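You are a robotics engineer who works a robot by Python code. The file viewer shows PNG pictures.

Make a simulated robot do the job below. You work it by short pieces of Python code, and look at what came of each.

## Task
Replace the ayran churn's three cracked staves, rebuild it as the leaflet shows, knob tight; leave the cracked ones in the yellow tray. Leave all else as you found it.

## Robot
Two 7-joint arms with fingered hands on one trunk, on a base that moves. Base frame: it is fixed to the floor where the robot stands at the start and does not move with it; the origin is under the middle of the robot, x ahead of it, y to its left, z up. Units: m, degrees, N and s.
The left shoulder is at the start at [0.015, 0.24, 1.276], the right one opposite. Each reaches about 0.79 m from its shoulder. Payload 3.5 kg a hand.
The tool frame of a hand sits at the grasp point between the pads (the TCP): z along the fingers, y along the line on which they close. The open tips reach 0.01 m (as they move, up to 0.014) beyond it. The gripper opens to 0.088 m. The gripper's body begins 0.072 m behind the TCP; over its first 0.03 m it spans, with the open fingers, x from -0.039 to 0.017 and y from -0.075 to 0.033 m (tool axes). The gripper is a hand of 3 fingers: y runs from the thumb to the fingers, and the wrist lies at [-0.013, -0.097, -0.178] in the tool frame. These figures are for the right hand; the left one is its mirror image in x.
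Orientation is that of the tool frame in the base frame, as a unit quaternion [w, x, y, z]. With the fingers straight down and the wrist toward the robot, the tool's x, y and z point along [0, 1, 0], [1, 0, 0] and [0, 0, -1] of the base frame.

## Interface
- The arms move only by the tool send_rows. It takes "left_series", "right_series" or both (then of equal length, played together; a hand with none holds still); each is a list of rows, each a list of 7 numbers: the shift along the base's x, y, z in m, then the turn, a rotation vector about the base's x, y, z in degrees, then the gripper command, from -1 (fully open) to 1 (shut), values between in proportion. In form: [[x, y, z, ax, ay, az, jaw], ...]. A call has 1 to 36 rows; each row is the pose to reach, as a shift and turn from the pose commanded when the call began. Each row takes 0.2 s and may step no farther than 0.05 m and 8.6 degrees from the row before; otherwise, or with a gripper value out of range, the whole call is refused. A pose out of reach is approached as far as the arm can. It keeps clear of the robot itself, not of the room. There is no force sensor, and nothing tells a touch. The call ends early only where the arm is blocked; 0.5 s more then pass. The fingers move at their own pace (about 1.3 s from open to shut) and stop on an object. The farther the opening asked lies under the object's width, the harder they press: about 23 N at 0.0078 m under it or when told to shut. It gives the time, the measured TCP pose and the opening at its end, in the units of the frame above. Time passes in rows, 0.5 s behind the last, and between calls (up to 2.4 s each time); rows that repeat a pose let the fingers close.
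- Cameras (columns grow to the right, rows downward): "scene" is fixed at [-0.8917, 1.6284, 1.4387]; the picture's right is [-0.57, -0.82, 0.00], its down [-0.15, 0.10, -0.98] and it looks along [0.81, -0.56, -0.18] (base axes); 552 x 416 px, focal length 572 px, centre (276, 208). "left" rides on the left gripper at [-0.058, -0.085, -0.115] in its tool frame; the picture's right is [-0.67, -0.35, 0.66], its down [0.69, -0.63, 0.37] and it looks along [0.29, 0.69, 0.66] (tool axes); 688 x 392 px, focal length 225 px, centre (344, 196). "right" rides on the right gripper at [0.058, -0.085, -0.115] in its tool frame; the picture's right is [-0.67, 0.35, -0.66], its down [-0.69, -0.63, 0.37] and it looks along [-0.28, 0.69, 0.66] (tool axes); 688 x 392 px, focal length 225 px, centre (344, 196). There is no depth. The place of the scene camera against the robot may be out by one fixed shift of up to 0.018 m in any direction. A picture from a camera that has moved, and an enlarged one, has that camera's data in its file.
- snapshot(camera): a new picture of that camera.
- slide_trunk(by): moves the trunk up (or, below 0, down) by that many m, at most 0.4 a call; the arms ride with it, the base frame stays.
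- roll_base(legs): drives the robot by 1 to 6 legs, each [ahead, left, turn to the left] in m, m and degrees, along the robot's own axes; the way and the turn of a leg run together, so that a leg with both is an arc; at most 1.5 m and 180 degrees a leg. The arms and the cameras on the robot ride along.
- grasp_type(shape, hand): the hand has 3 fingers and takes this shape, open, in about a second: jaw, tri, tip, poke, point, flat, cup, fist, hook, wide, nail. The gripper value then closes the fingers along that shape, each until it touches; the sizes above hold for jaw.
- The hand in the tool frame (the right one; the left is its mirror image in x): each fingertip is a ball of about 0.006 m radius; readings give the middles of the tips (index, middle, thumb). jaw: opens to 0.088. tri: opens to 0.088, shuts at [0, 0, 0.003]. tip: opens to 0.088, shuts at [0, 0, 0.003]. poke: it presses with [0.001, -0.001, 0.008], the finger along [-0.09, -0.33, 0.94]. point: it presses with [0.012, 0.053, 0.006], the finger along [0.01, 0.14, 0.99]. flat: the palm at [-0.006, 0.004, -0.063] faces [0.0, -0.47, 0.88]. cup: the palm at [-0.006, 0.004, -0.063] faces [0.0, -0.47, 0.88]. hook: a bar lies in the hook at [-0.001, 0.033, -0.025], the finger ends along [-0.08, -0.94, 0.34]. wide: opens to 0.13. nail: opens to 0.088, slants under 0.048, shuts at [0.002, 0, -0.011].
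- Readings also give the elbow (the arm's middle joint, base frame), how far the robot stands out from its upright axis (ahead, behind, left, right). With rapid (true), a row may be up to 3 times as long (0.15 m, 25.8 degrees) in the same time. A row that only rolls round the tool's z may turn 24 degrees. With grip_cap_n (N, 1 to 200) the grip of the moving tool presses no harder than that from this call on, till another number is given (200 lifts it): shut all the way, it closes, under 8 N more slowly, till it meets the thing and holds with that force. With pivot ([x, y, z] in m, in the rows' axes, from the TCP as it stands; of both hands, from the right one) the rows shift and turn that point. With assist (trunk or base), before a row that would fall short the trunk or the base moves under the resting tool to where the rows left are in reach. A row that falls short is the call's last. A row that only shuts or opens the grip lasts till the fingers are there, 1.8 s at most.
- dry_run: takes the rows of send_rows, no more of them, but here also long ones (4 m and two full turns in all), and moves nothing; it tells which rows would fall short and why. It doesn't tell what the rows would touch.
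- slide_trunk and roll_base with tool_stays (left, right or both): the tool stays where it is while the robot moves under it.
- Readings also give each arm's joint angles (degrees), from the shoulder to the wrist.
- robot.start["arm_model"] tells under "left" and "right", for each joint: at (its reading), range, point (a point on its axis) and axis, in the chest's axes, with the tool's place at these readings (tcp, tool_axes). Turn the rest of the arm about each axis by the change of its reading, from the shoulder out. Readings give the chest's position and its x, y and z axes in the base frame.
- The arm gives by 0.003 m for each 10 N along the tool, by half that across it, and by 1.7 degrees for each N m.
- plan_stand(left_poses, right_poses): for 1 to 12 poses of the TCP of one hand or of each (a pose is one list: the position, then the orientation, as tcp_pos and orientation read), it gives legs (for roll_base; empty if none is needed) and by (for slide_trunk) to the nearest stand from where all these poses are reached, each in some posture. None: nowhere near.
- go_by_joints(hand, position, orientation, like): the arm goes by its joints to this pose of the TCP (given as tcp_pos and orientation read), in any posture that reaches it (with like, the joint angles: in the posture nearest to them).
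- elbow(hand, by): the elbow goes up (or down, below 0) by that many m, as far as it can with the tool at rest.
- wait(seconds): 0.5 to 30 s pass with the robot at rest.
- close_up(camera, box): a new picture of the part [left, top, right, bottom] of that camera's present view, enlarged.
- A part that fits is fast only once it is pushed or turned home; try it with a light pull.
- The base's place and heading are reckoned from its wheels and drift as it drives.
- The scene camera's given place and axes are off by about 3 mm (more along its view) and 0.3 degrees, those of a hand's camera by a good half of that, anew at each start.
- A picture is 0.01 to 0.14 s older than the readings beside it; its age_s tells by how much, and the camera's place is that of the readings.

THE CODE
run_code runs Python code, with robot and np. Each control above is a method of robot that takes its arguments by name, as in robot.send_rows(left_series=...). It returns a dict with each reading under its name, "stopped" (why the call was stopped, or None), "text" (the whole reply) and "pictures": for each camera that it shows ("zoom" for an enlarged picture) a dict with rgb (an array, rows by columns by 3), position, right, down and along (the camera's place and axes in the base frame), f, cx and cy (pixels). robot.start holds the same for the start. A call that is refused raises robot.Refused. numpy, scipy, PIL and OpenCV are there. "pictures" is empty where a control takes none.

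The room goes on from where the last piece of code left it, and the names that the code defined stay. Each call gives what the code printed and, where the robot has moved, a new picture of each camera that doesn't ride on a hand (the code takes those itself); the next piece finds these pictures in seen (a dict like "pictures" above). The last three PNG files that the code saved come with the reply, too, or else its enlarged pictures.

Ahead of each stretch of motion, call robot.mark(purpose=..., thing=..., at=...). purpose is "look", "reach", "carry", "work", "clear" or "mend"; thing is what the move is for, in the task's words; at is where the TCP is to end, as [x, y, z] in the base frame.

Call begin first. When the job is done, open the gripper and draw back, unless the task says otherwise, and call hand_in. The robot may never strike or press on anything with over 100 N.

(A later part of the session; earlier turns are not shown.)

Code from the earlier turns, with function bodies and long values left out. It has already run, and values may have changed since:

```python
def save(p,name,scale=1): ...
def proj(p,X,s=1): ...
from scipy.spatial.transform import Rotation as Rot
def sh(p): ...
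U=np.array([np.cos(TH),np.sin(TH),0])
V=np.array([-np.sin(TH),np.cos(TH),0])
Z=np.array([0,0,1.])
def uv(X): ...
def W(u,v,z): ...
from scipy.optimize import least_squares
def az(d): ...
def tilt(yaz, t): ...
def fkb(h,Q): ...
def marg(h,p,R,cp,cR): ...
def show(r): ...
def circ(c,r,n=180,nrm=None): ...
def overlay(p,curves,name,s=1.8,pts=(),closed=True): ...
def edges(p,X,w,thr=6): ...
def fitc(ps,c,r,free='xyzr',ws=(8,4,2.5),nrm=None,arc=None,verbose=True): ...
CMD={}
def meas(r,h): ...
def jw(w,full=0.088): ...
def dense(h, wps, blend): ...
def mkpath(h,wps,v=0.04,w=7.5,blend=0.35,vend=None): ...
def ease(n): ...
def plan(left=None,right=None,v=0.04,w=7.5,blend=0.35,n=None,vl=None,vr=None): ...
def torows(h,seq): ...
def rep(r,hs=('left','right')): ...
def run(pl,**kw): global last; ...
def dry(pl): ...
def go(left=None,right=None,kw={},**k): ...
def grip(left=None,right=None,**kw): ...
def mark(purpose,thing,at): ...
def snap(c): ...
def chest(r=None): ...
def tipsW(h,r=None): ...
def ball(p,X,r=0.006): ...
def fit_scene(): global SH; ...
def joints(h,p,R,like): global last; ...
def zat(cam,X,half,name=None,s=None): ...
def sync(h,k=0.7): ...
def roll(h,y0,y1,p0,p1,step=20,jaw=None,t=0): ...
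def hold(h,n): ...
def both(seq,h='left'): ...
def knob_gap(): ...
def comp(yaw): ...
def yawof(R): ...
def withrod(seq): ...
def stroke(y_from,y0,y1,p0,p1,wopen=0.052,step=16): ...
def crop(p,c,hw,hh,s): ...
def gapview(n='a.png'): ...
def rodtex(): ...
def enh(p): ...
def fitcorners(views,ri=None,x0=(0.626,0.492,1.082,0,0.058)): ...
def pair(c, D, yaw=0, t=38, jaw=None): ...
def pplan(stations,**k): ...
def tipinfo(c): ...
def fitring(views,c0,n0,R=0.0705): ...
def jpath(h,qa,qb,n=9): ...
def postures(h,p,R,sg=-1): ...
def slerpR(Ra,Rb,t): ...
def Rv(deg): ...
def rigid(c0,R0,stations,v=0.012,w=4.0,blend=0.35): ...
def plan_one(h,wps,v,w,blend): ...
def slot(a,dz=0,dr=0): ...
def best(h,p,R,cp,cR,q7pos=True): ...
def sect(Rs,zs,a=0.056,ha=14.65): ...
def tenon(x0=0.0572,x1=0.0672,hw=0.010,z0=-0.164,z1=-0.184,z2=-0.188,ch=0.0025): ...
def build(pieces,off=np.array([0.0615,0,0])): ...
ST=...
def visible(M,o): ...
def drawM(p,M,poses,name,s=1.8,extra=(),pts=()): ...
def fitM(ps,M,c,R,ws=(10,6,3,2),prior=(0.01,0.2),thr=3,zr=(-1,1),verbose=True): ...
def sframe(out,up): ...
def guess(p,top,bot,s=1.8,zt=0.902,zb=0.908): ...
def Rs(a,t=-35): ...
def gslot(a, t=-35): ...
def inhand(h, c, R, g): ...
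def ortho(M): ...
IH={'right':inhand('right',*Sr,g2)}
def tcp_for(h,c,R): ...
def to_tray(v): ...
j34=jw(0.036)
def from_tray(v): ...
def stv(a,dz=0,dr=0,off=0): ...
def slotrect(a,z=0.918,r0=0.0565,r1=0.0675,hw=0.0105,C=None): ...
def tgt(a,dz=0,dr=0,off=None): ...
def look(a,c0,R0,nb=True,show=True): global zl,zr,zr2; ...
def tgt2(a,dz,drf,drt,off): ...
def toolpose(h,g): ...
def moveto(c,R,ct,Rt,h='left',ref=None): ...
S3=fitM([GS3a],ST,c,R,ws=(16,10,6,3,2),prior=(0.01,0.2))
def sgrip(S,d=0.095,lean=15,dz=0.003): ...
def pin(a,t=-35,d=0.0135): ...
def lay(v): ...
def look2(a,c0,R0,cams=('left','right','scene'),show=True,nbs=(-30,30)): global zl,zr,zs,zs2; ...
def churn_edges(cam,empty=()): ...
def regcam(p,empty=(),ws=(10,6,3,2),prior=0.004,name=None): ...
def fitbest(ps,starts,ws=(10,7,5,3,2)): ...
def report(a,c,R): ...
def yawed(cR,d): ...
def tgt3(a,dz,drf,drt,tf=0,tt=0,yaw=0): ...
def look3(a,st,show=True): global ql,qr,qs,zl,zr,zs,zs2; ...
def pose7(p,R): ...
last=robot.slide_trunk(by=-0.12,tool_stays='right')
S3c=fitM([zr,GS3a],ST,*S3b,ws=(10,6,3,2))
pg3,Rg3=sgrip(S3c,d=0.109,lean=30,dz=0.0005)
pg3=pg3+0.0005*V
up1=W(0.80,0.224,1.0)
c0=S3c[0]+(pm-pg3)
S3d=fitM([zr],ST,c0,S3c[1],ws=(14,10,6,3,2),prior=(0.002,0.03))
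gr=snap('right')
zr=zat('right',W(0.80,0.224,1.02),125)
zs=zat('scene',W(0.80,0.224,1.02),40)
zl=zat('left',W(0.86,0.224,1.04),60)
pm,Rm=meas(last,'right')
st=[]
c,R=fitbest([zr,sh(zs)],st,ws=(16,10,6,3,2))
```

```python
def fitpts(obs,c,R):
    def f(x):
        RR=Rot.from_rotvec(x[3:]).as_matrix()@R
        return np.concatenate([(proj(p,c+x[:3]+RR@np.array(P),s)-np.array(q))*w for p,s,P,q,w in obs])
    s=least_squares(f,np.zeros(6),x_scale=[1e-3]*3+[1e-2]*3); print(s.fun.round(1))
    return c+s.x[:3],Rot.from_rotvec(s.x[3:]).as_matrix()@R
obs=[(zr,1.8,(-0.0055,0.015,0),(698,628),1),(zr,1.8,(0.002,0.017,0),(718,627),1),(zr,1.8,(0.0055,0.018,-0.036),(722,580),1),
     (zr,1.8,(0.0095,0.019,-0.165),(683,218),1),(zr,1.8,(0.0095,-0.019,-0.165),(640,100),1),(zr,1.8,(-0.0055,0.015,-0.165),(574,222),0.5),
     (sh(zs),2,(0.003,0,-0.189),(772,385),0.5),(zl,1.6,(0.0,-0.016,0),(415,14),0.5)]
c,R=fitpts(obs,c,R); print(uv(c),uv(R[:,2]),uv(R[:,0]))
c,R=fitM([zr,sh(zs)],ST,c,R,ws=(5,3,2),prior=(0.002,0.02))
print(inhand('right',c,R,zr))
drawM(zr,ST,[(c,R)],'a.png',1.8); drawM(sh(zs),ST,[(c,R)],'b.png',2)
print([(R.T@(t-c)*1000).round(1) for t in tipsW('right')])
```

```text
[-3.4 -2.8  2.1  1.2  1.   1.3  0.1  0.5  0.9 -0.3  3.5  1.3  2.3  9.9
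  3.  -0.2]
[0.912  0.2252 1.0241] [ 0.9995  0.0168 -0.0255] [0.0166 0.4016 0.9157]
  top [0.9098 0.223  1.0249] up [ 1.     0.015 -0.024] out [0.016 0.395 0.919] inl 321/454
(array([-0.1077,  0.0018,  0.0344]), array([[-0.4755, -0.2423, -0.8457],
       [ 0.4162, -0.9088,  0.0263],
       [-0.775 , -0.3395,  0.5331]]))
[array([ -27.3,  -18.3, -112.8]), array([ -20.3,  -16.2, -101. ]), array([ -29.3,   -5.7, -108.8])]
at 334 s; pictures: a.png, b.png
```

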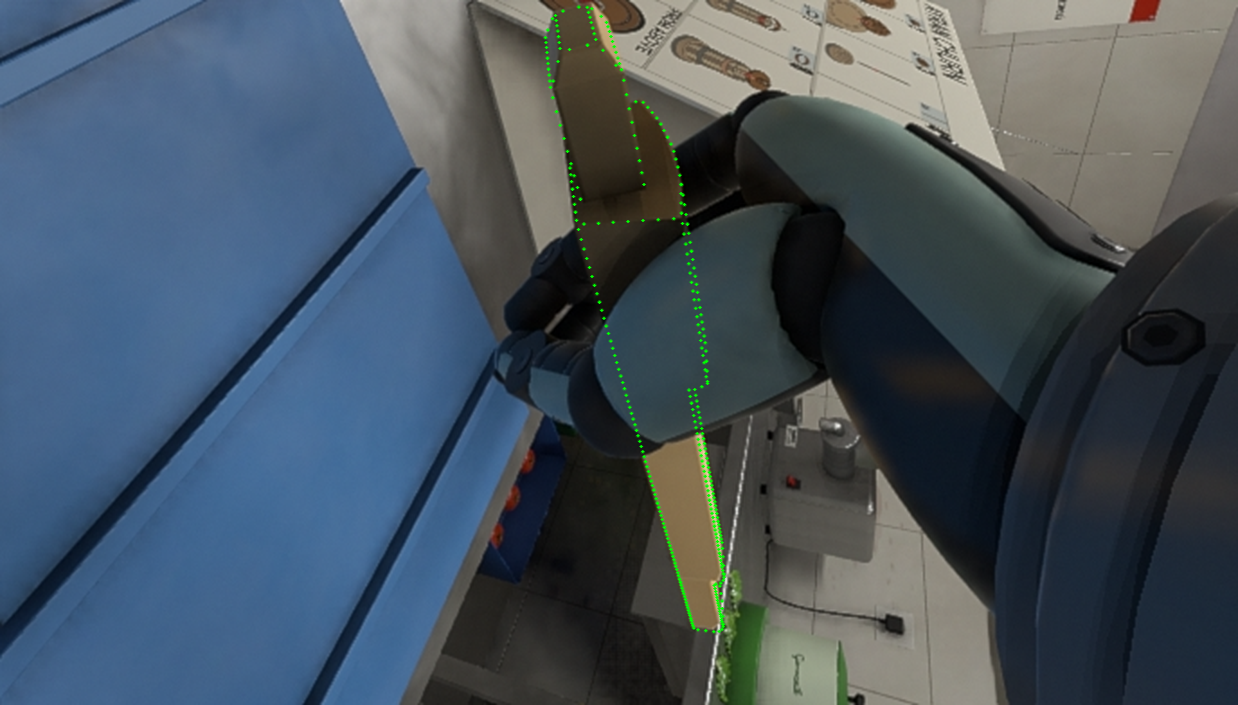

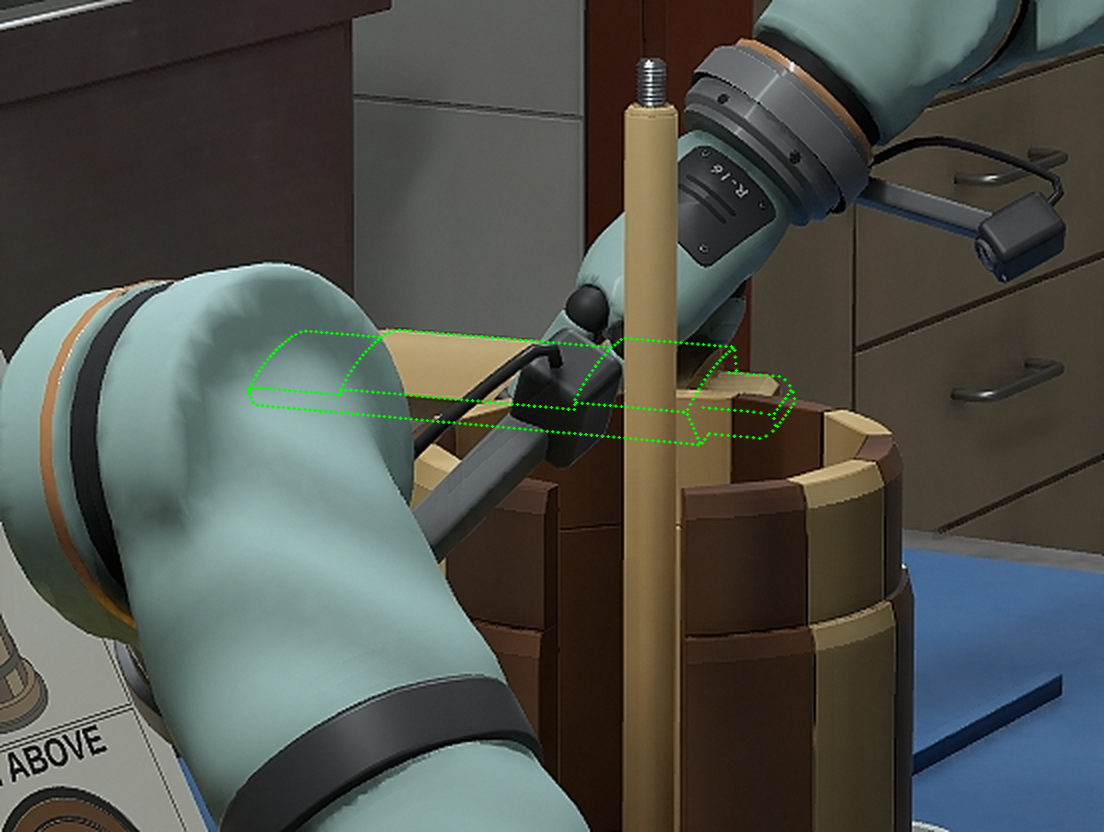

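```python
IH['right']=inhand('right',c,R,zr); IH3=IH['right']
mark('carry','third spare stave',CMD['right'][0])
last=robot.slide_trunk(by=0.266,tool_stays='right')
CMD['left']=meas(last,'left'); rep(last); print(last['text'].split('time:')[0])
print(uv(np.array(last['chest position'])),last['chest axes'],last['trunk travel left (down, up)'])
print(uv(CMD['left'][1][:,1]),uv(CMD['left'][1][:,2]))
zr=zat('right',W(0.80,0.224,1.02),125)
c,R=fitM([zr],ST,c,R,ws=(8,5,3,2),prior=(0.002,0.02)); print(inhand('right',c,R,zr))
drawM(zr,ST,[(c,R)],'a.png',1.8)
```

```text
t 338.3 stopped None
  left [0.5815 0.6604 1.2638] err mm [0. 0. 0.] rot 0.0 w 0.0342 q [  58   78  -27   81  156 -107   40] el [0.31 0.83 1.29]
  right [0.8005 0.2231 0.998 ] err mm [ 0.5 -0.9 -2. ] rot 0.3 w 0.01 q [  86   30 -107   40  -25   40   58] el [0.46 0.05 1.26]

[0.1045 0.3339 1.2711] [[0.9026, 0.429, -0.0361], [-0.4293, 0.9032, -0.0012], [0.0321, 0.0166, 0.9993]] [-0.346, 0.109]
[ 0.8599 -0.4957 -0.122 ] [-0.3797 -0.4612 -0.802 ]
  top [0.9105 0.2202 1.025 ] up [ 1.     0.006 -0.018] out [0.013 0.423 0.906] inl 189/276
(array([-0.1081, -0.0003,  0.0328]), array([[-0.4632, -0.25  , -0.8503],
       [ 0.4453, -0.8952,  0.0206],
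       [-0.7662, -0.3691,  0.5259]]))
at 338 s; pictures: scene, a.png
```

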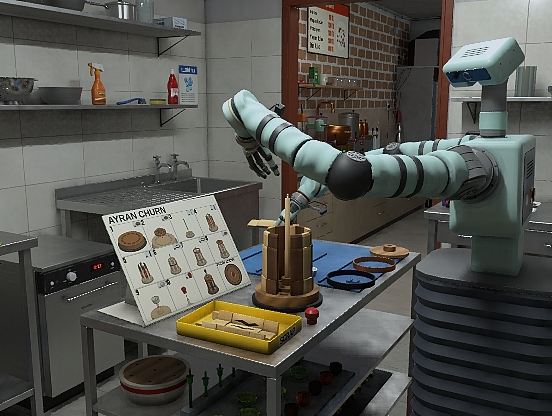

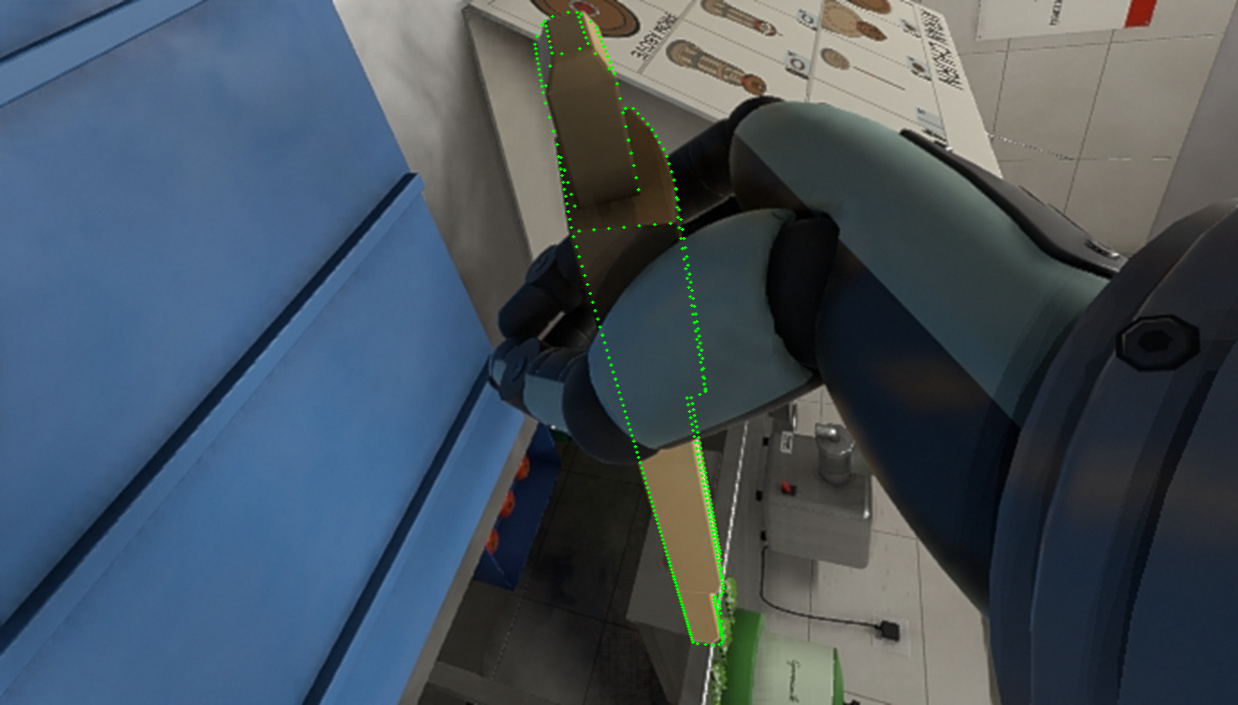

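```python
IH['right']=inhand('right',c,R,zr)
Hc3=W(0.585,0.305,1.205); HR3=sframe(az(187),Z)
pH3,RH3=tcp_for('right',Hc3,HR3); print(uv(pH3),uv(RH3[:,2]),uv(pH3+RH3@np.array([-0.013,-0.097,-0.178])),uv(pH3+RH3@np.array([0.058,-0.085,-0.115])))
Rmid=slerpR(CMD['right'][1],RH3,0.72); pmid=W(0.665,0.235,1.035)
cm=pmid+Rmid@IH['right'][0]; Rm_=Rmid@IH['right'][1]
print('tenon',uv(cm-0.189*Rm_[:,2]),'up',uv(Rm_[:,2]),'wrist',uv(pmid+Rmid@np.array([-0.013,-0.097,-0.178])),'cam',uv(pmid+Rmid@np.array([0.058,-0.085,-0.115])))
r=dry(plan(right=[(pmid,Rmid,None),(pH3,RH3,None)],v=0.025,w=6))
```

```text
[0.6078 0.3231 1.0958] [0.7156 0.4597 0.5259] [0.5283 0.1564 1.0112] [0.5972 0.217  0.9842]
tenon [0.6091 0.2128 0.975 ] up [0.4224 0.0958 0.9013] wrist [0.5426 0.0741 1.0157] cam [0.5988 0.1213 0.9544]
dry 18 every row is in reach
right fingertips at the last pose, as now bent (base frame): [[0.406, 0.559, 1.092], [0.4, 0.554, 1.104], [0.413, 0.551, 1.095]]
at 338 s; pictures: scene
```

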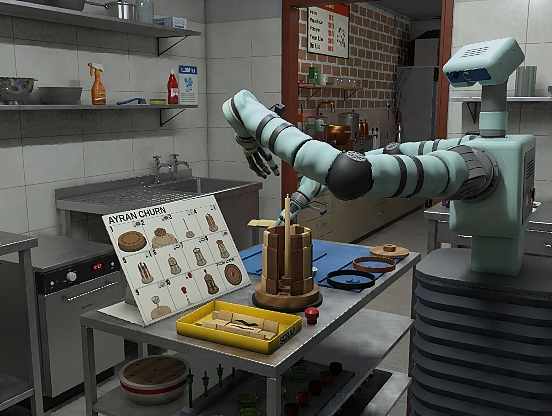

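```python
mark('carry','third spare stave',pmid)
go(right=[(pmid,Rmid,None)],v=0.025,w=6)
pm,Rm=meas(last,'right'); c0,R0=pm+Rm@IH['right'][0],Rm@IH['right'][1]
zr=zat('right',c0-0.11*R0[:,2],135)
c,R=fitM([zr],ST,c0,R0,ws=(8,5,3,2),prior=(0.002,0.02)); print(inhand('right',c,R,zr))
drawM(zr,ST,[(c,R)],'a.png',1.8)
RHL3=tilt(7,-35); pHL3=Hc3-0.0145*Z-0.002*az(187)
wl=[(W(0.55,0.50,1.27),tilt(-12,-35),None),(W(0.565,0.39,1.262),tilt(3,-35),None),(pHL3-0.045*RHL3[:,2],RHL3,j34)]
pl=plan(left=wl,right=[(pH3,RH3,None)],vl=0.033,vr=0.02,w=5); r=dry(pl)
```

```text
t 341.4 stopped None
  right [0.6654 0.2326 1.0345] err mm [ 0.4 -2.4 -0.5] rot 0.3 w 0.0043 q [ 25  34 -32  86 -40  38 -25] el [ 0.28 -0.05  1.04]
  top [0.6916 0.2198 1.1448] up [0.431 0.049 0.901] out [-0.899  0.11   0.424] inl 87/167
(array([-0.1092, -0.0094,  0.0309]), array([[-0.4496, -0.2477, -0.8581],
       [ 0.5201, -0.8538, -0.0261],
       [-0.7262, -0.458 ,  0.5127]]))
dry 12 every row is in reach
left fingertips at the last pose, as now bent (base frame): [[0.406, 0.559, 1.229], [0.399, 0.569, 1.222], [0.362, 0.538, 1.228]]
right fingertips at the last pose, as now bent (base frame): [[0.408, 0.558, 1.092], [0.404, 0.551, 1.103], [0.41, 0.551, 1.096]]
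at 341 s; pictures: scene, a.png
```

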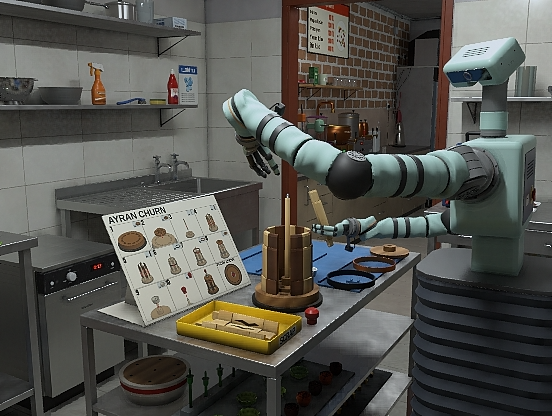

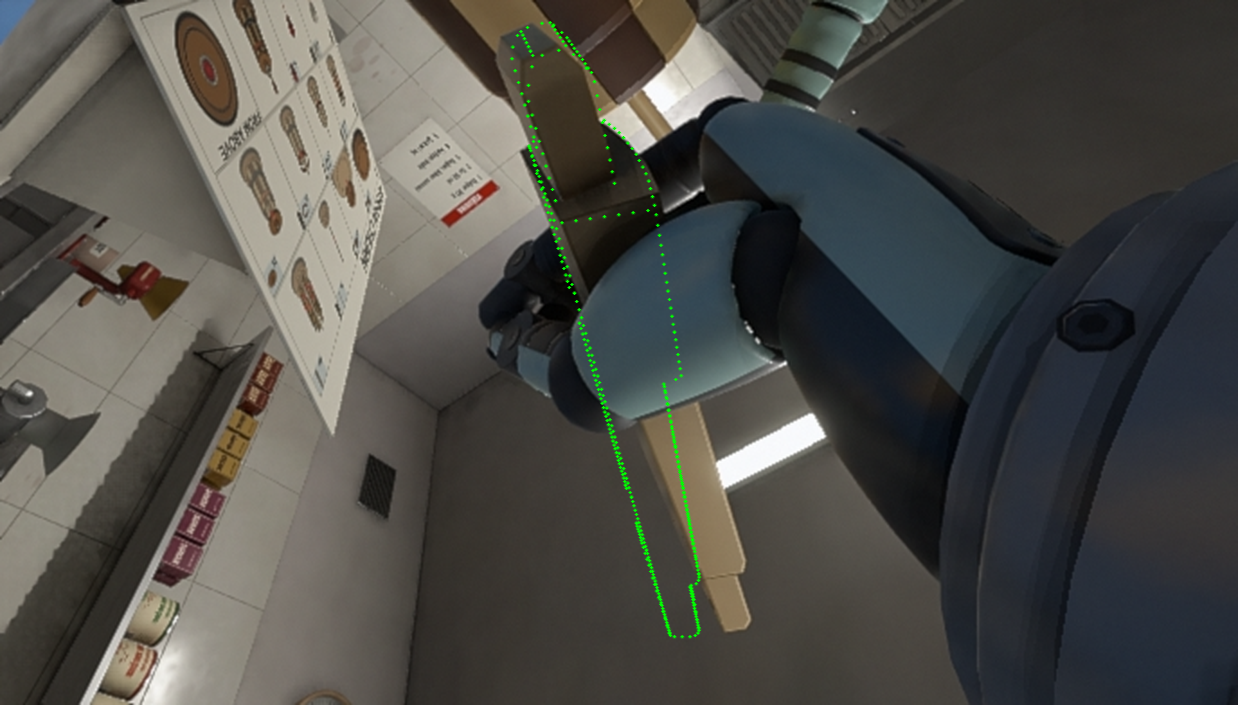

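```python
zs=zat('scene',c0-0.09*R0[:,2],40); zl=zat('left',c0-0.07*R0[:,2],50)
obs=[(zr,1.8,(-0.0055,0.015,0),(724,631),1),(zr,1.8,(0.002,0.017,0),(748,627),1),(zr,1.8,(0.0055,0.018,-0.036),(744,572),1),
     (zr,1.8,(0.0095,0.019,-0.165),(656,198),1),(zr,1.8,(0.0095,-0.019,-0.165),(603,118),1),(zr,1.8,(-0.0055,0.015,-0.165),(557,222),0.5)]
c,R=fitpts(obs,c,R); print(uv(c),uv(R[:,2]),uv(R[:,0]))
c,R=fitM([zr,sh(zs),zl],ST,c,R,ws=(7,5,3,2),prior=(0.002,0.02))
print(inhand('right',c,R,zr)); print(last['right_fingertips'])
drawM(zr,ST,[(c,R)],'a.png',1.8); drawM(sh(zs),ST,[(c,R)],'b.png',2); drawM(zl,ST,[(c,R)],'c.png',1.6)
```

```text
[-0.5 -2.2  0.7  1.2 -0.1  1.4 -1.3  0.9 -1.  -0.7  4.1 -1.6]
[0.6785 0.2218 1.1565] [0.3443 0.0125 0.9388] [-0.9346  0.0992  0.3414]
  top [0.6793 0.2215 1.1539] up [0.35  0.022 0.936] out [-0.918  0.206  0.338] inl 552/800
(array([-0.1186, -0.0018,  0.0215]), array([[-0.3519, -0.2518, -0.9015],
       [ 0.6045, -0.7966, -0.0135],
       [-0.7147, -0.5496,  0.4325]]))
[[0.0048, 0.0012, 0.0012], [-0.0089, 0.0012, 0.0002], [-0.0007, -0.0035, -0.0012]]
at 341 s; pictures: a.png, b.png, c.png
```

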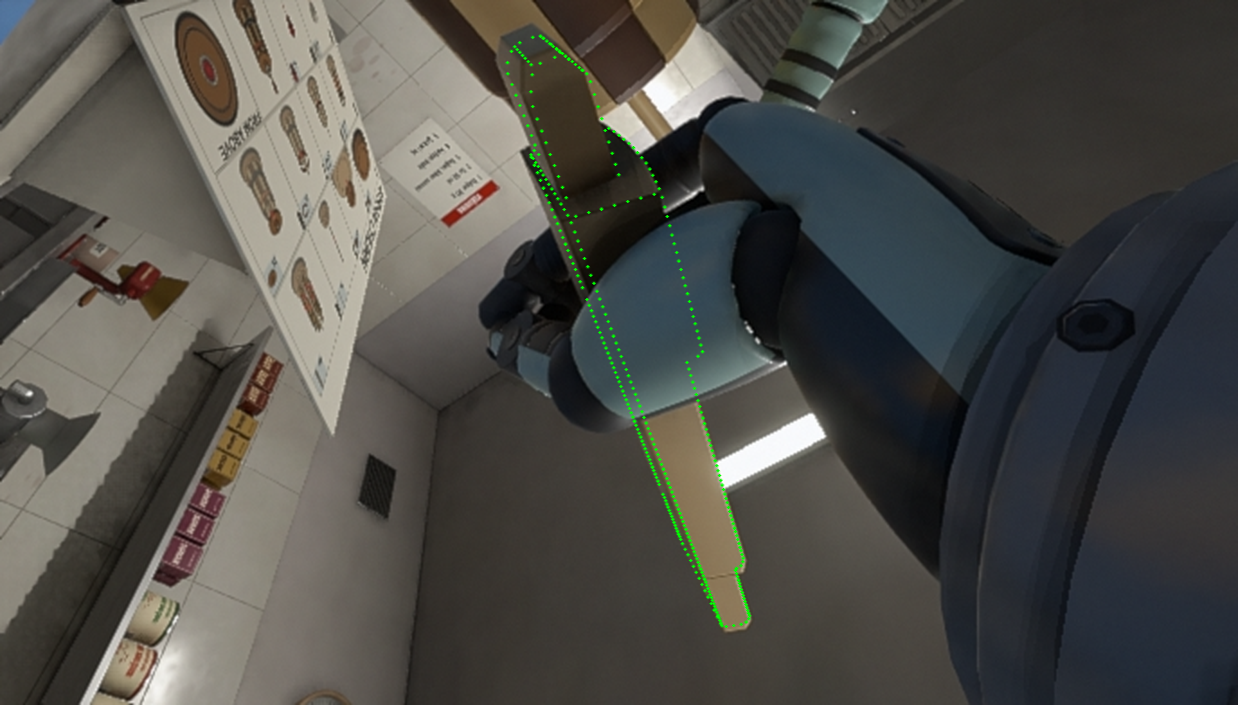

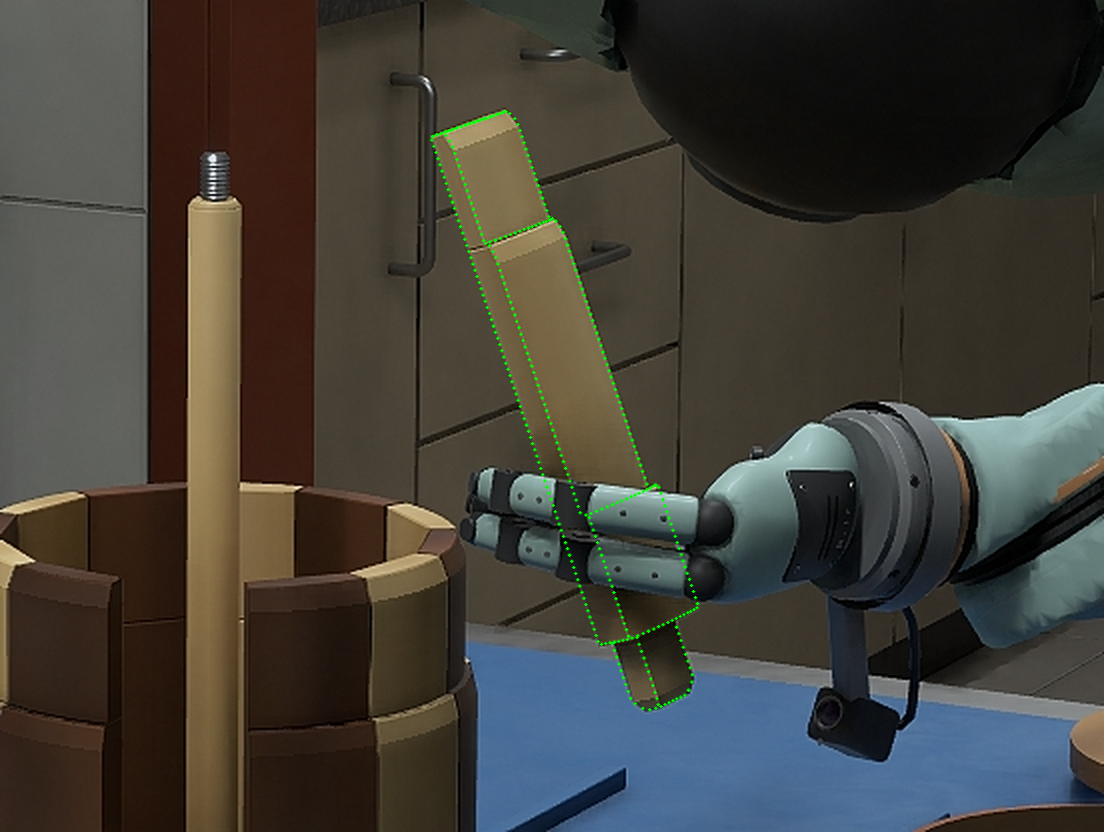

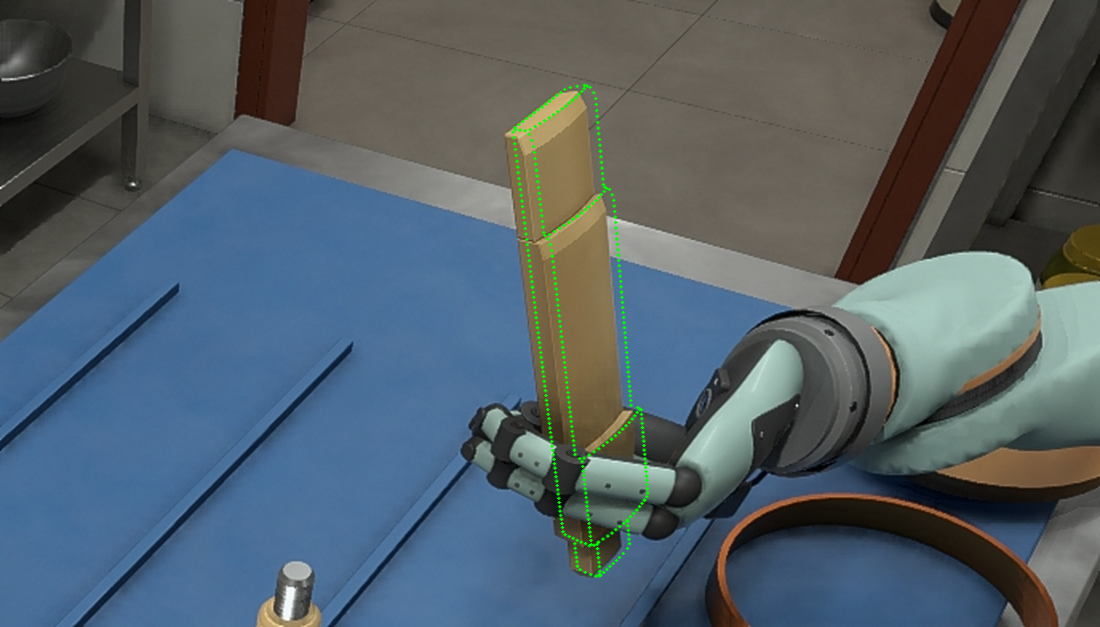

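```python
c=c+0.0015*U
Rn=tilt(15,-32).T@sframe(az(195),Z)
sh_=W(0.62,0.285,1.16)-c
cT,RT=c+sh_,R
Rl=RT@Rn.T; pl_=cT-0.0145*RT[:,2]-0.002*RT[:,0]
pre=pl_-0.04*Rl[:,2]
print(uv(pre),uv(pl_+Rl@np.array([0.013,-0.097,-0.178])))
wl=[(W(0.575,0.47,1.262),slerpR(CMD['left'][1],Rl,0.6),None),(pre,Rl,j34)]
pl=plan(left=wl,right=[(CMD['right'][0]+sh_,CMD['right'][1],None)],vl=0.042,vr=0.02,w=7); r=dry(pl)
r=dry(plan(left=wl+[(pl_,Rl,None)]))
```

```text
[0.6326 0.3058 1.1756] [0.5976 0.4104 1.3038]
dry 11 every row is in reach
left fingertips at the last pose, as now bent (base frame): [[0.46, 0.549, 1.169], [0.455, 0.56, 1.162], [0.415, 0.544, 1.184]]
right fingertips at the last pose, as now bent (base frame): [[0.415, 0.533, 1.036], [0.414, 0.53, 1.05], [0.417, 0.527, 1.041]]
dry 12 every row is in reach
left fingertips at the last pose, as now bent (base frame): [[0.455, 0.523, 1.139], [0.45, 0.534, 1.132], [0.41, 0.518, 1.154]]
at 341 s; pictures: scene
```

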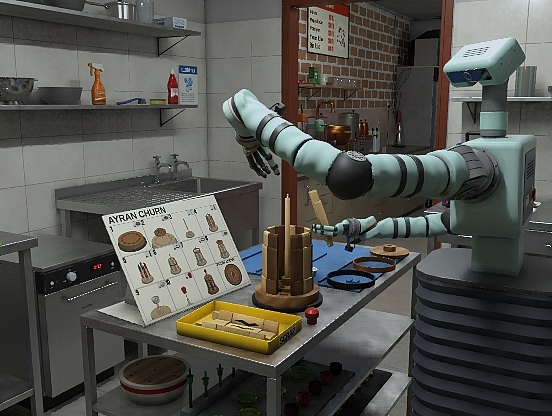

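```python
mark('reach','third spare stave',pre)
run(pl)
zl=zat('left',cT-0.04*RT[:,2],55); zr=zat('right',cT-0.11*RT[:,2],135); zs=zat('scene',cT-0.09*RT[:,2],40)
c1,R1=fitbest([zl,zr],[yawed((cT,RT),y) for y in (-8,-4,0,4)],ws=(12,8,5,3,2))
c1l,R1l=fitM([zl],ST,c1,R1,ws=(6,3,2),prior=(0.002,0.02))
print(uv(cT),uv(RT[:,2]),uv(RT[:,0]))
drawM(zl,ST,[(c1l,R1l)],'a.png',1.6,pts=[pl_]);drawM(zr,ST,[(c1,R1)],'b.png',1.6); drawM(sh(zs),ST,[(c1,R1)],'c.png',2)
```

```text
t 344.6 stopped None
  left [0.6325 0.3061 1.1787] err mm [-0.1  0.4  3.1] rot 0.5 w 0.0343 q [ 79  38 -54  85 111 -81  90] el [0.45 0.66 1.27]
  right [0.6047 0.2964 1.0415] err mm [ 0.5 -2.1  0.4] rot 0.3 w 0.0054 q [ 20  33 -38 101 -41  22 -20] el [ 0.26 -0.05  1.03]
  top [0.6238 0.2886 1.157 ] up [0.373 0.06  0.926] out [-0.907  0.233  0.351] inl 349/491
  top [0.6242 0.2871 1.1534] up [0.379 0.052 0.924] out [-0.906  0.222  0.36 ] inl 178/222
[0.62  0.285 1.16 ] [0.35   0.0218 0.9365] [-0.9182  0.2057  0.3384]
at 345 s; pictures: scene, a.png, b.png, c.png
```

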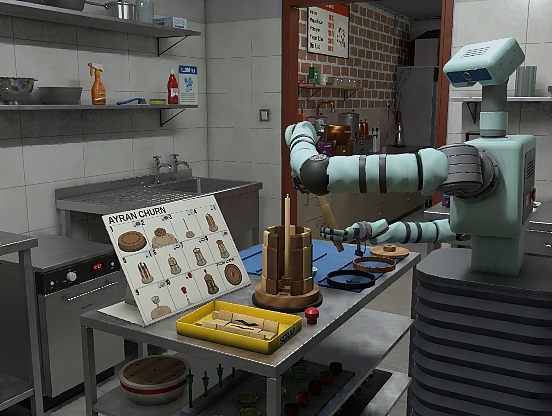

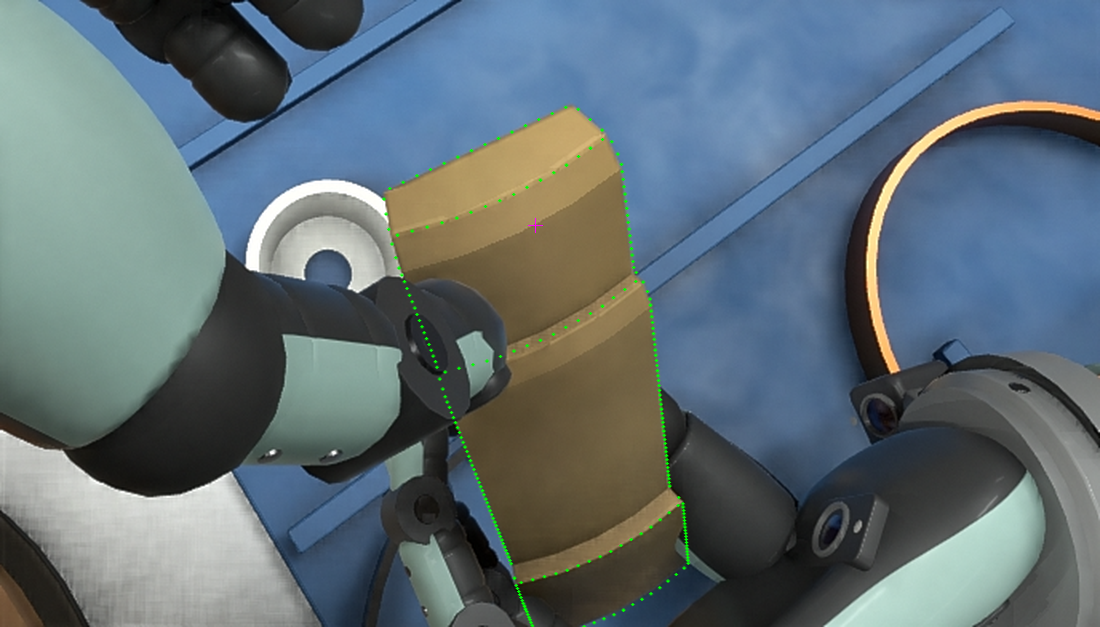

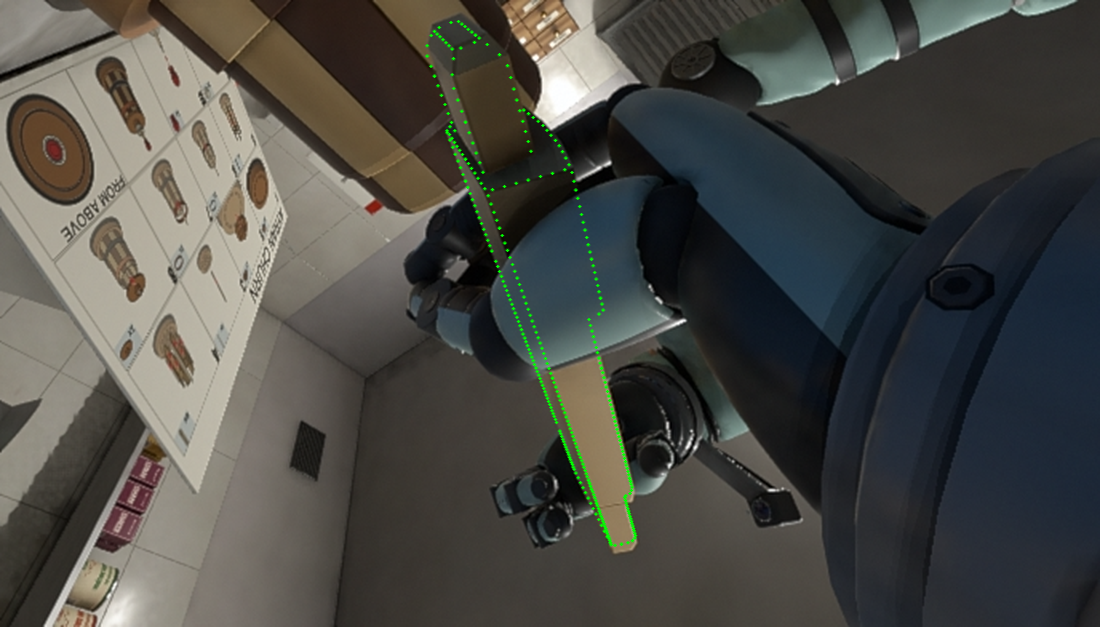

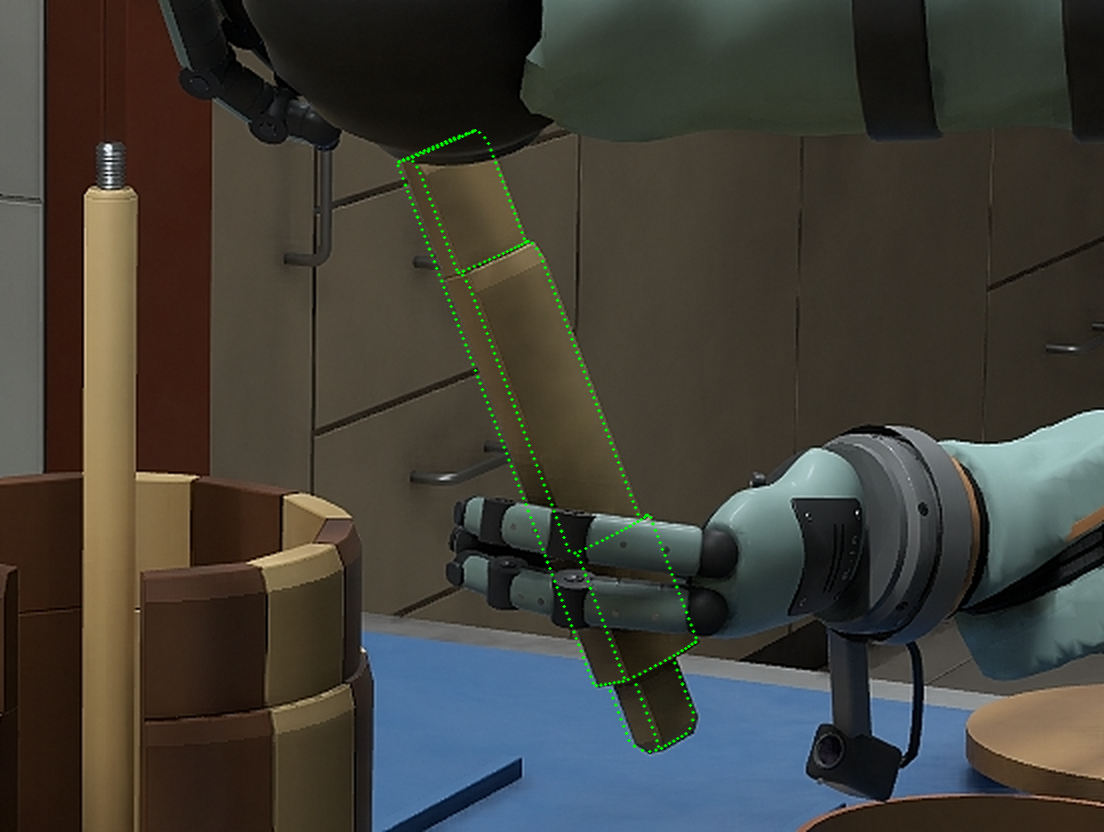

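```python
cT=(c1+c1l)/2+0.001*Z; RT=R1l
Rl=RT@Rn.T; pl_=cT-0.0155*RT[:,2]-0.002*RT[:,0]-0.002*Z
mark('reach','third spare stave',pl_)
go(left=[(pl_,Rl,j34)],v=0.016)
grip(left=1.0)
zl=zat('left',cT-0.04*RT[:,2],65)
c2,R2=fitM([zl],ST,cT,RT,ws=(12,8,5,3,2),prior=(0.002,0.03)); print(inhand('left',c2,R2,zl)); print(last['left_fingertips'])
drawM(zl,ST,[(c2,R2)],'a.png',1.6); zr=zat('right',cT-0.11*RT[:,2],135,'b.png')
```

```text
t 345.6 stopped None
  left [0.6205 0.2852 1.1405] err mm [ 0.5 -1.4  1.4] rot 0.4 w 0.0343 q [ 75  36 -55  87 106 -76  90] el [0.45 0.65 1.24]
t 347.1 stopped None
  left [0.6196 0.2862 1.1412] err mm [-0.3 -0.4  2.1] rot 0.4 w 0.0021 q [ 75  36 -55  87 106 -77  90] el [0.45 0.65 1.24]
  top [0.6213 0.2873 1.1553] up [0.358 0.051 0.932] out [-0.915  0.217  0.34 ] inl 181/224
(array([-0.0068, -0.0033, -0.0104]), array([[ 0.0117, -0.845 , -0.5348],
       [-0.9996,  0.0027, -0.0264],
       [ 0.0237,  0.5349, -0.8445]]))
[[-0.0049, 0.0037, 0.0042], [0.0084, 0.0063, 0.003], [-0.0002, -0.015, 0.0026]]
at 347 s; pictures: scene, a.png, b.png
```

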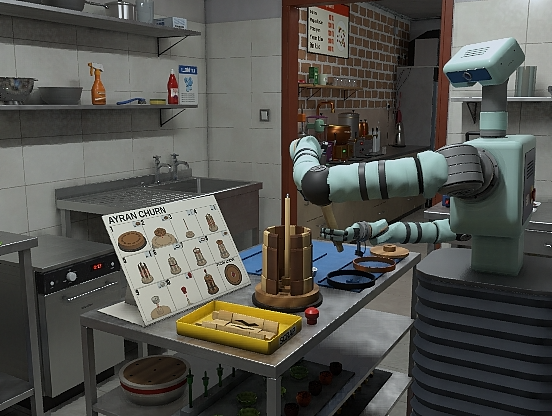

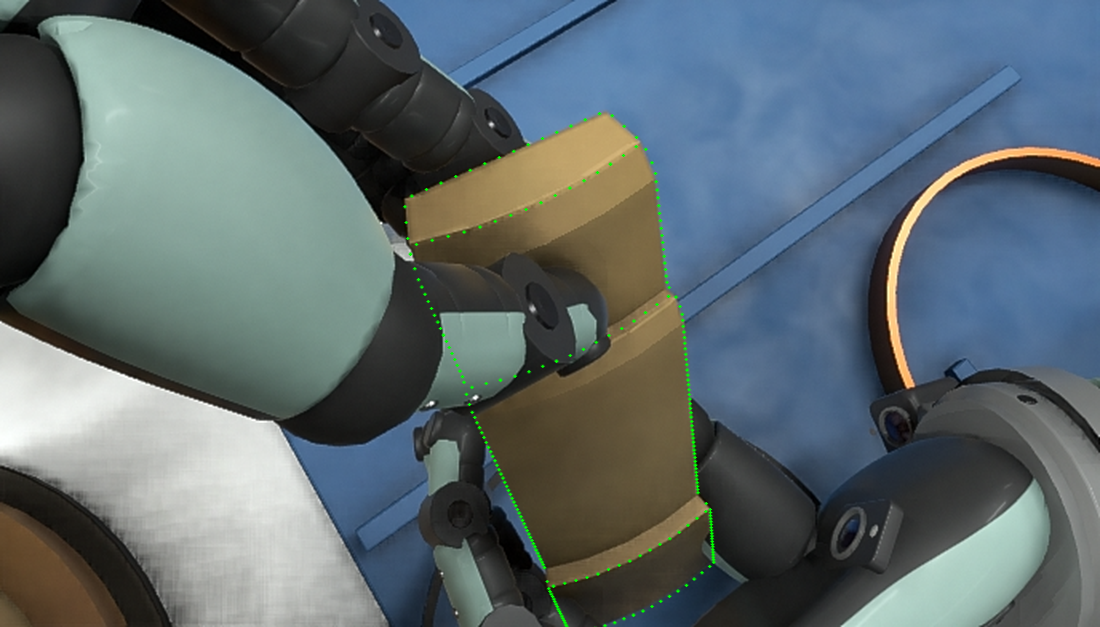

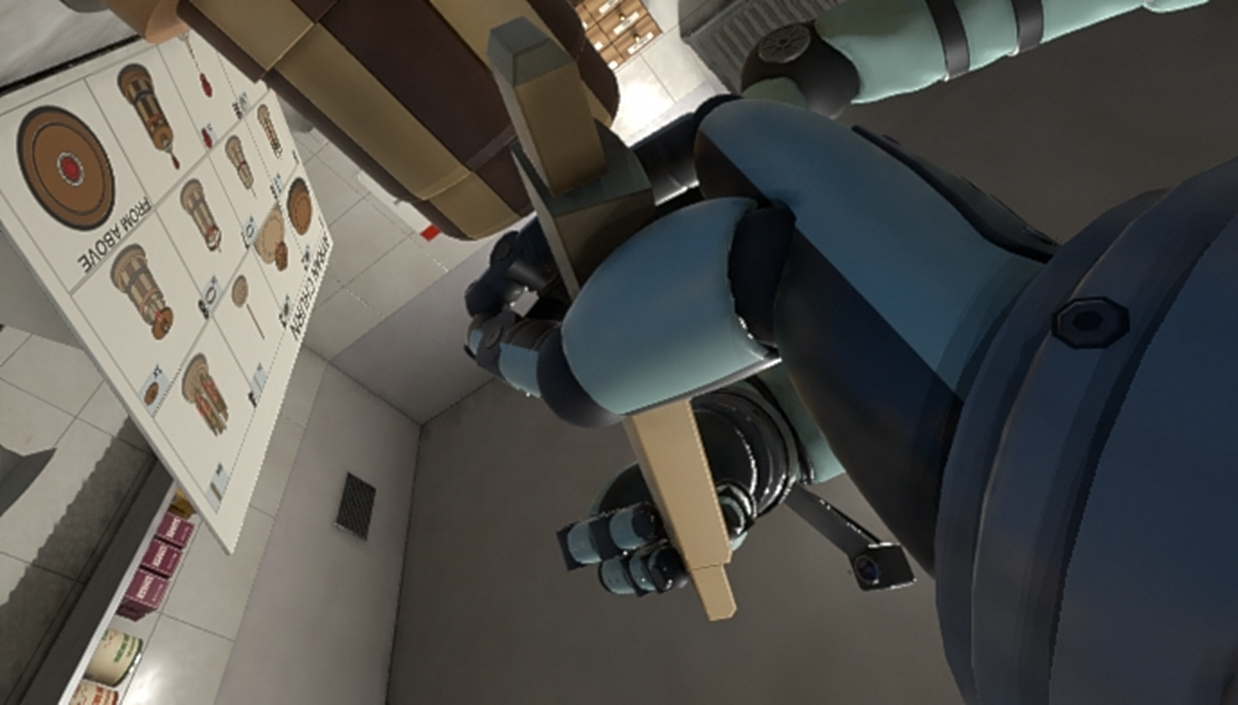

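```python
pr,Rr_=CMD['right']; pRb=pr-0.075*Rr_[:,2]+0.012*Z
mark('clear','third spare stave',pRb)
grip(right=jw(0.08))
pl=plan(right=[(pRb,Rr_,None)],v=0.022); r=dry(pl); run(pl)
zl=zat('left',cT-0.06*RT[:,2],75); zr=zat('right',cT-0.11*RT[:,2],125); zs=zat('scene',cT-0.09*RT[:,2],40)
st=[(c2,Rot.from_rotvec(np.radians(t)*R2[:,1]).as_matrix()@R2) for t in (-4,0,4,8,12,-8,-12)]
c3,R3=fitbest([zl,zr],st); print(inhand('left',c3,R3,zl)); rep(last)
drawM(zl,ST,[(c3,R3)],'a.png',1.6);drawM(zr,ST,[(c3,R3)],'b.png',1.6); drawM(sh(zs),ST,[(c3,R3)],'c.png',2)
```

```text
t 348.9 stopped None
  right [0.6045 0.2966 1.0416] err mm [ 0.4 -2.   0.5] rot 0.3 w 0.0809 q [ 20  33 -38 101 -41  22 -20] el [ 0.26 -0.05  1.03]
dry 5 every row is in reach
right fingertips at the last pose, as now bent (base frame): [[0.335, 0.506, 1.045], [0.334, 0.504, 1.059], [0.404, 0.446, 1.039]]
t 350.4 stopped None
  right [0.5366 0.2671 1.044 ] err mm [ 0.6 -1.4 -0.5] rot 0.5 w 0.0809 q [  8  40 -36 115 -41  20 -20] el [ 0.2  -0.09  1.03]
  top [0.6223 0.2871 1.1552] up [0.361 0.045 0.931] out [-0.897  0.291  0.333] inl 425/537
(array([-0.0069, -0.0023, -0.0111]), array([[ 0.0734, -0.8398, -0.5382],
       [-0.997 , -0.0731, -0.0218],
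       [-0.021 ,  0.5382, -0.8426]]))
t 350.4 stopped None
  left [0.6194 0.2859 1.1408] err mm [-0.6 -0.6  1.7] rot 0.2 w 0.0016 q [ 75  36 -55  86 106 -77  90] el [0.45 0.65 1.24]
  right [0.5366 0.2671 1.044 ] err mm [ 0.6 -1.4 -0.5] rot 0.5 w 0.0809 q [  8  40 -36 115 -41  20 -20] el [ 0.2  -0.09  1.03]
at 350 s; pictures: scene, a.png, b.png, c.png
```

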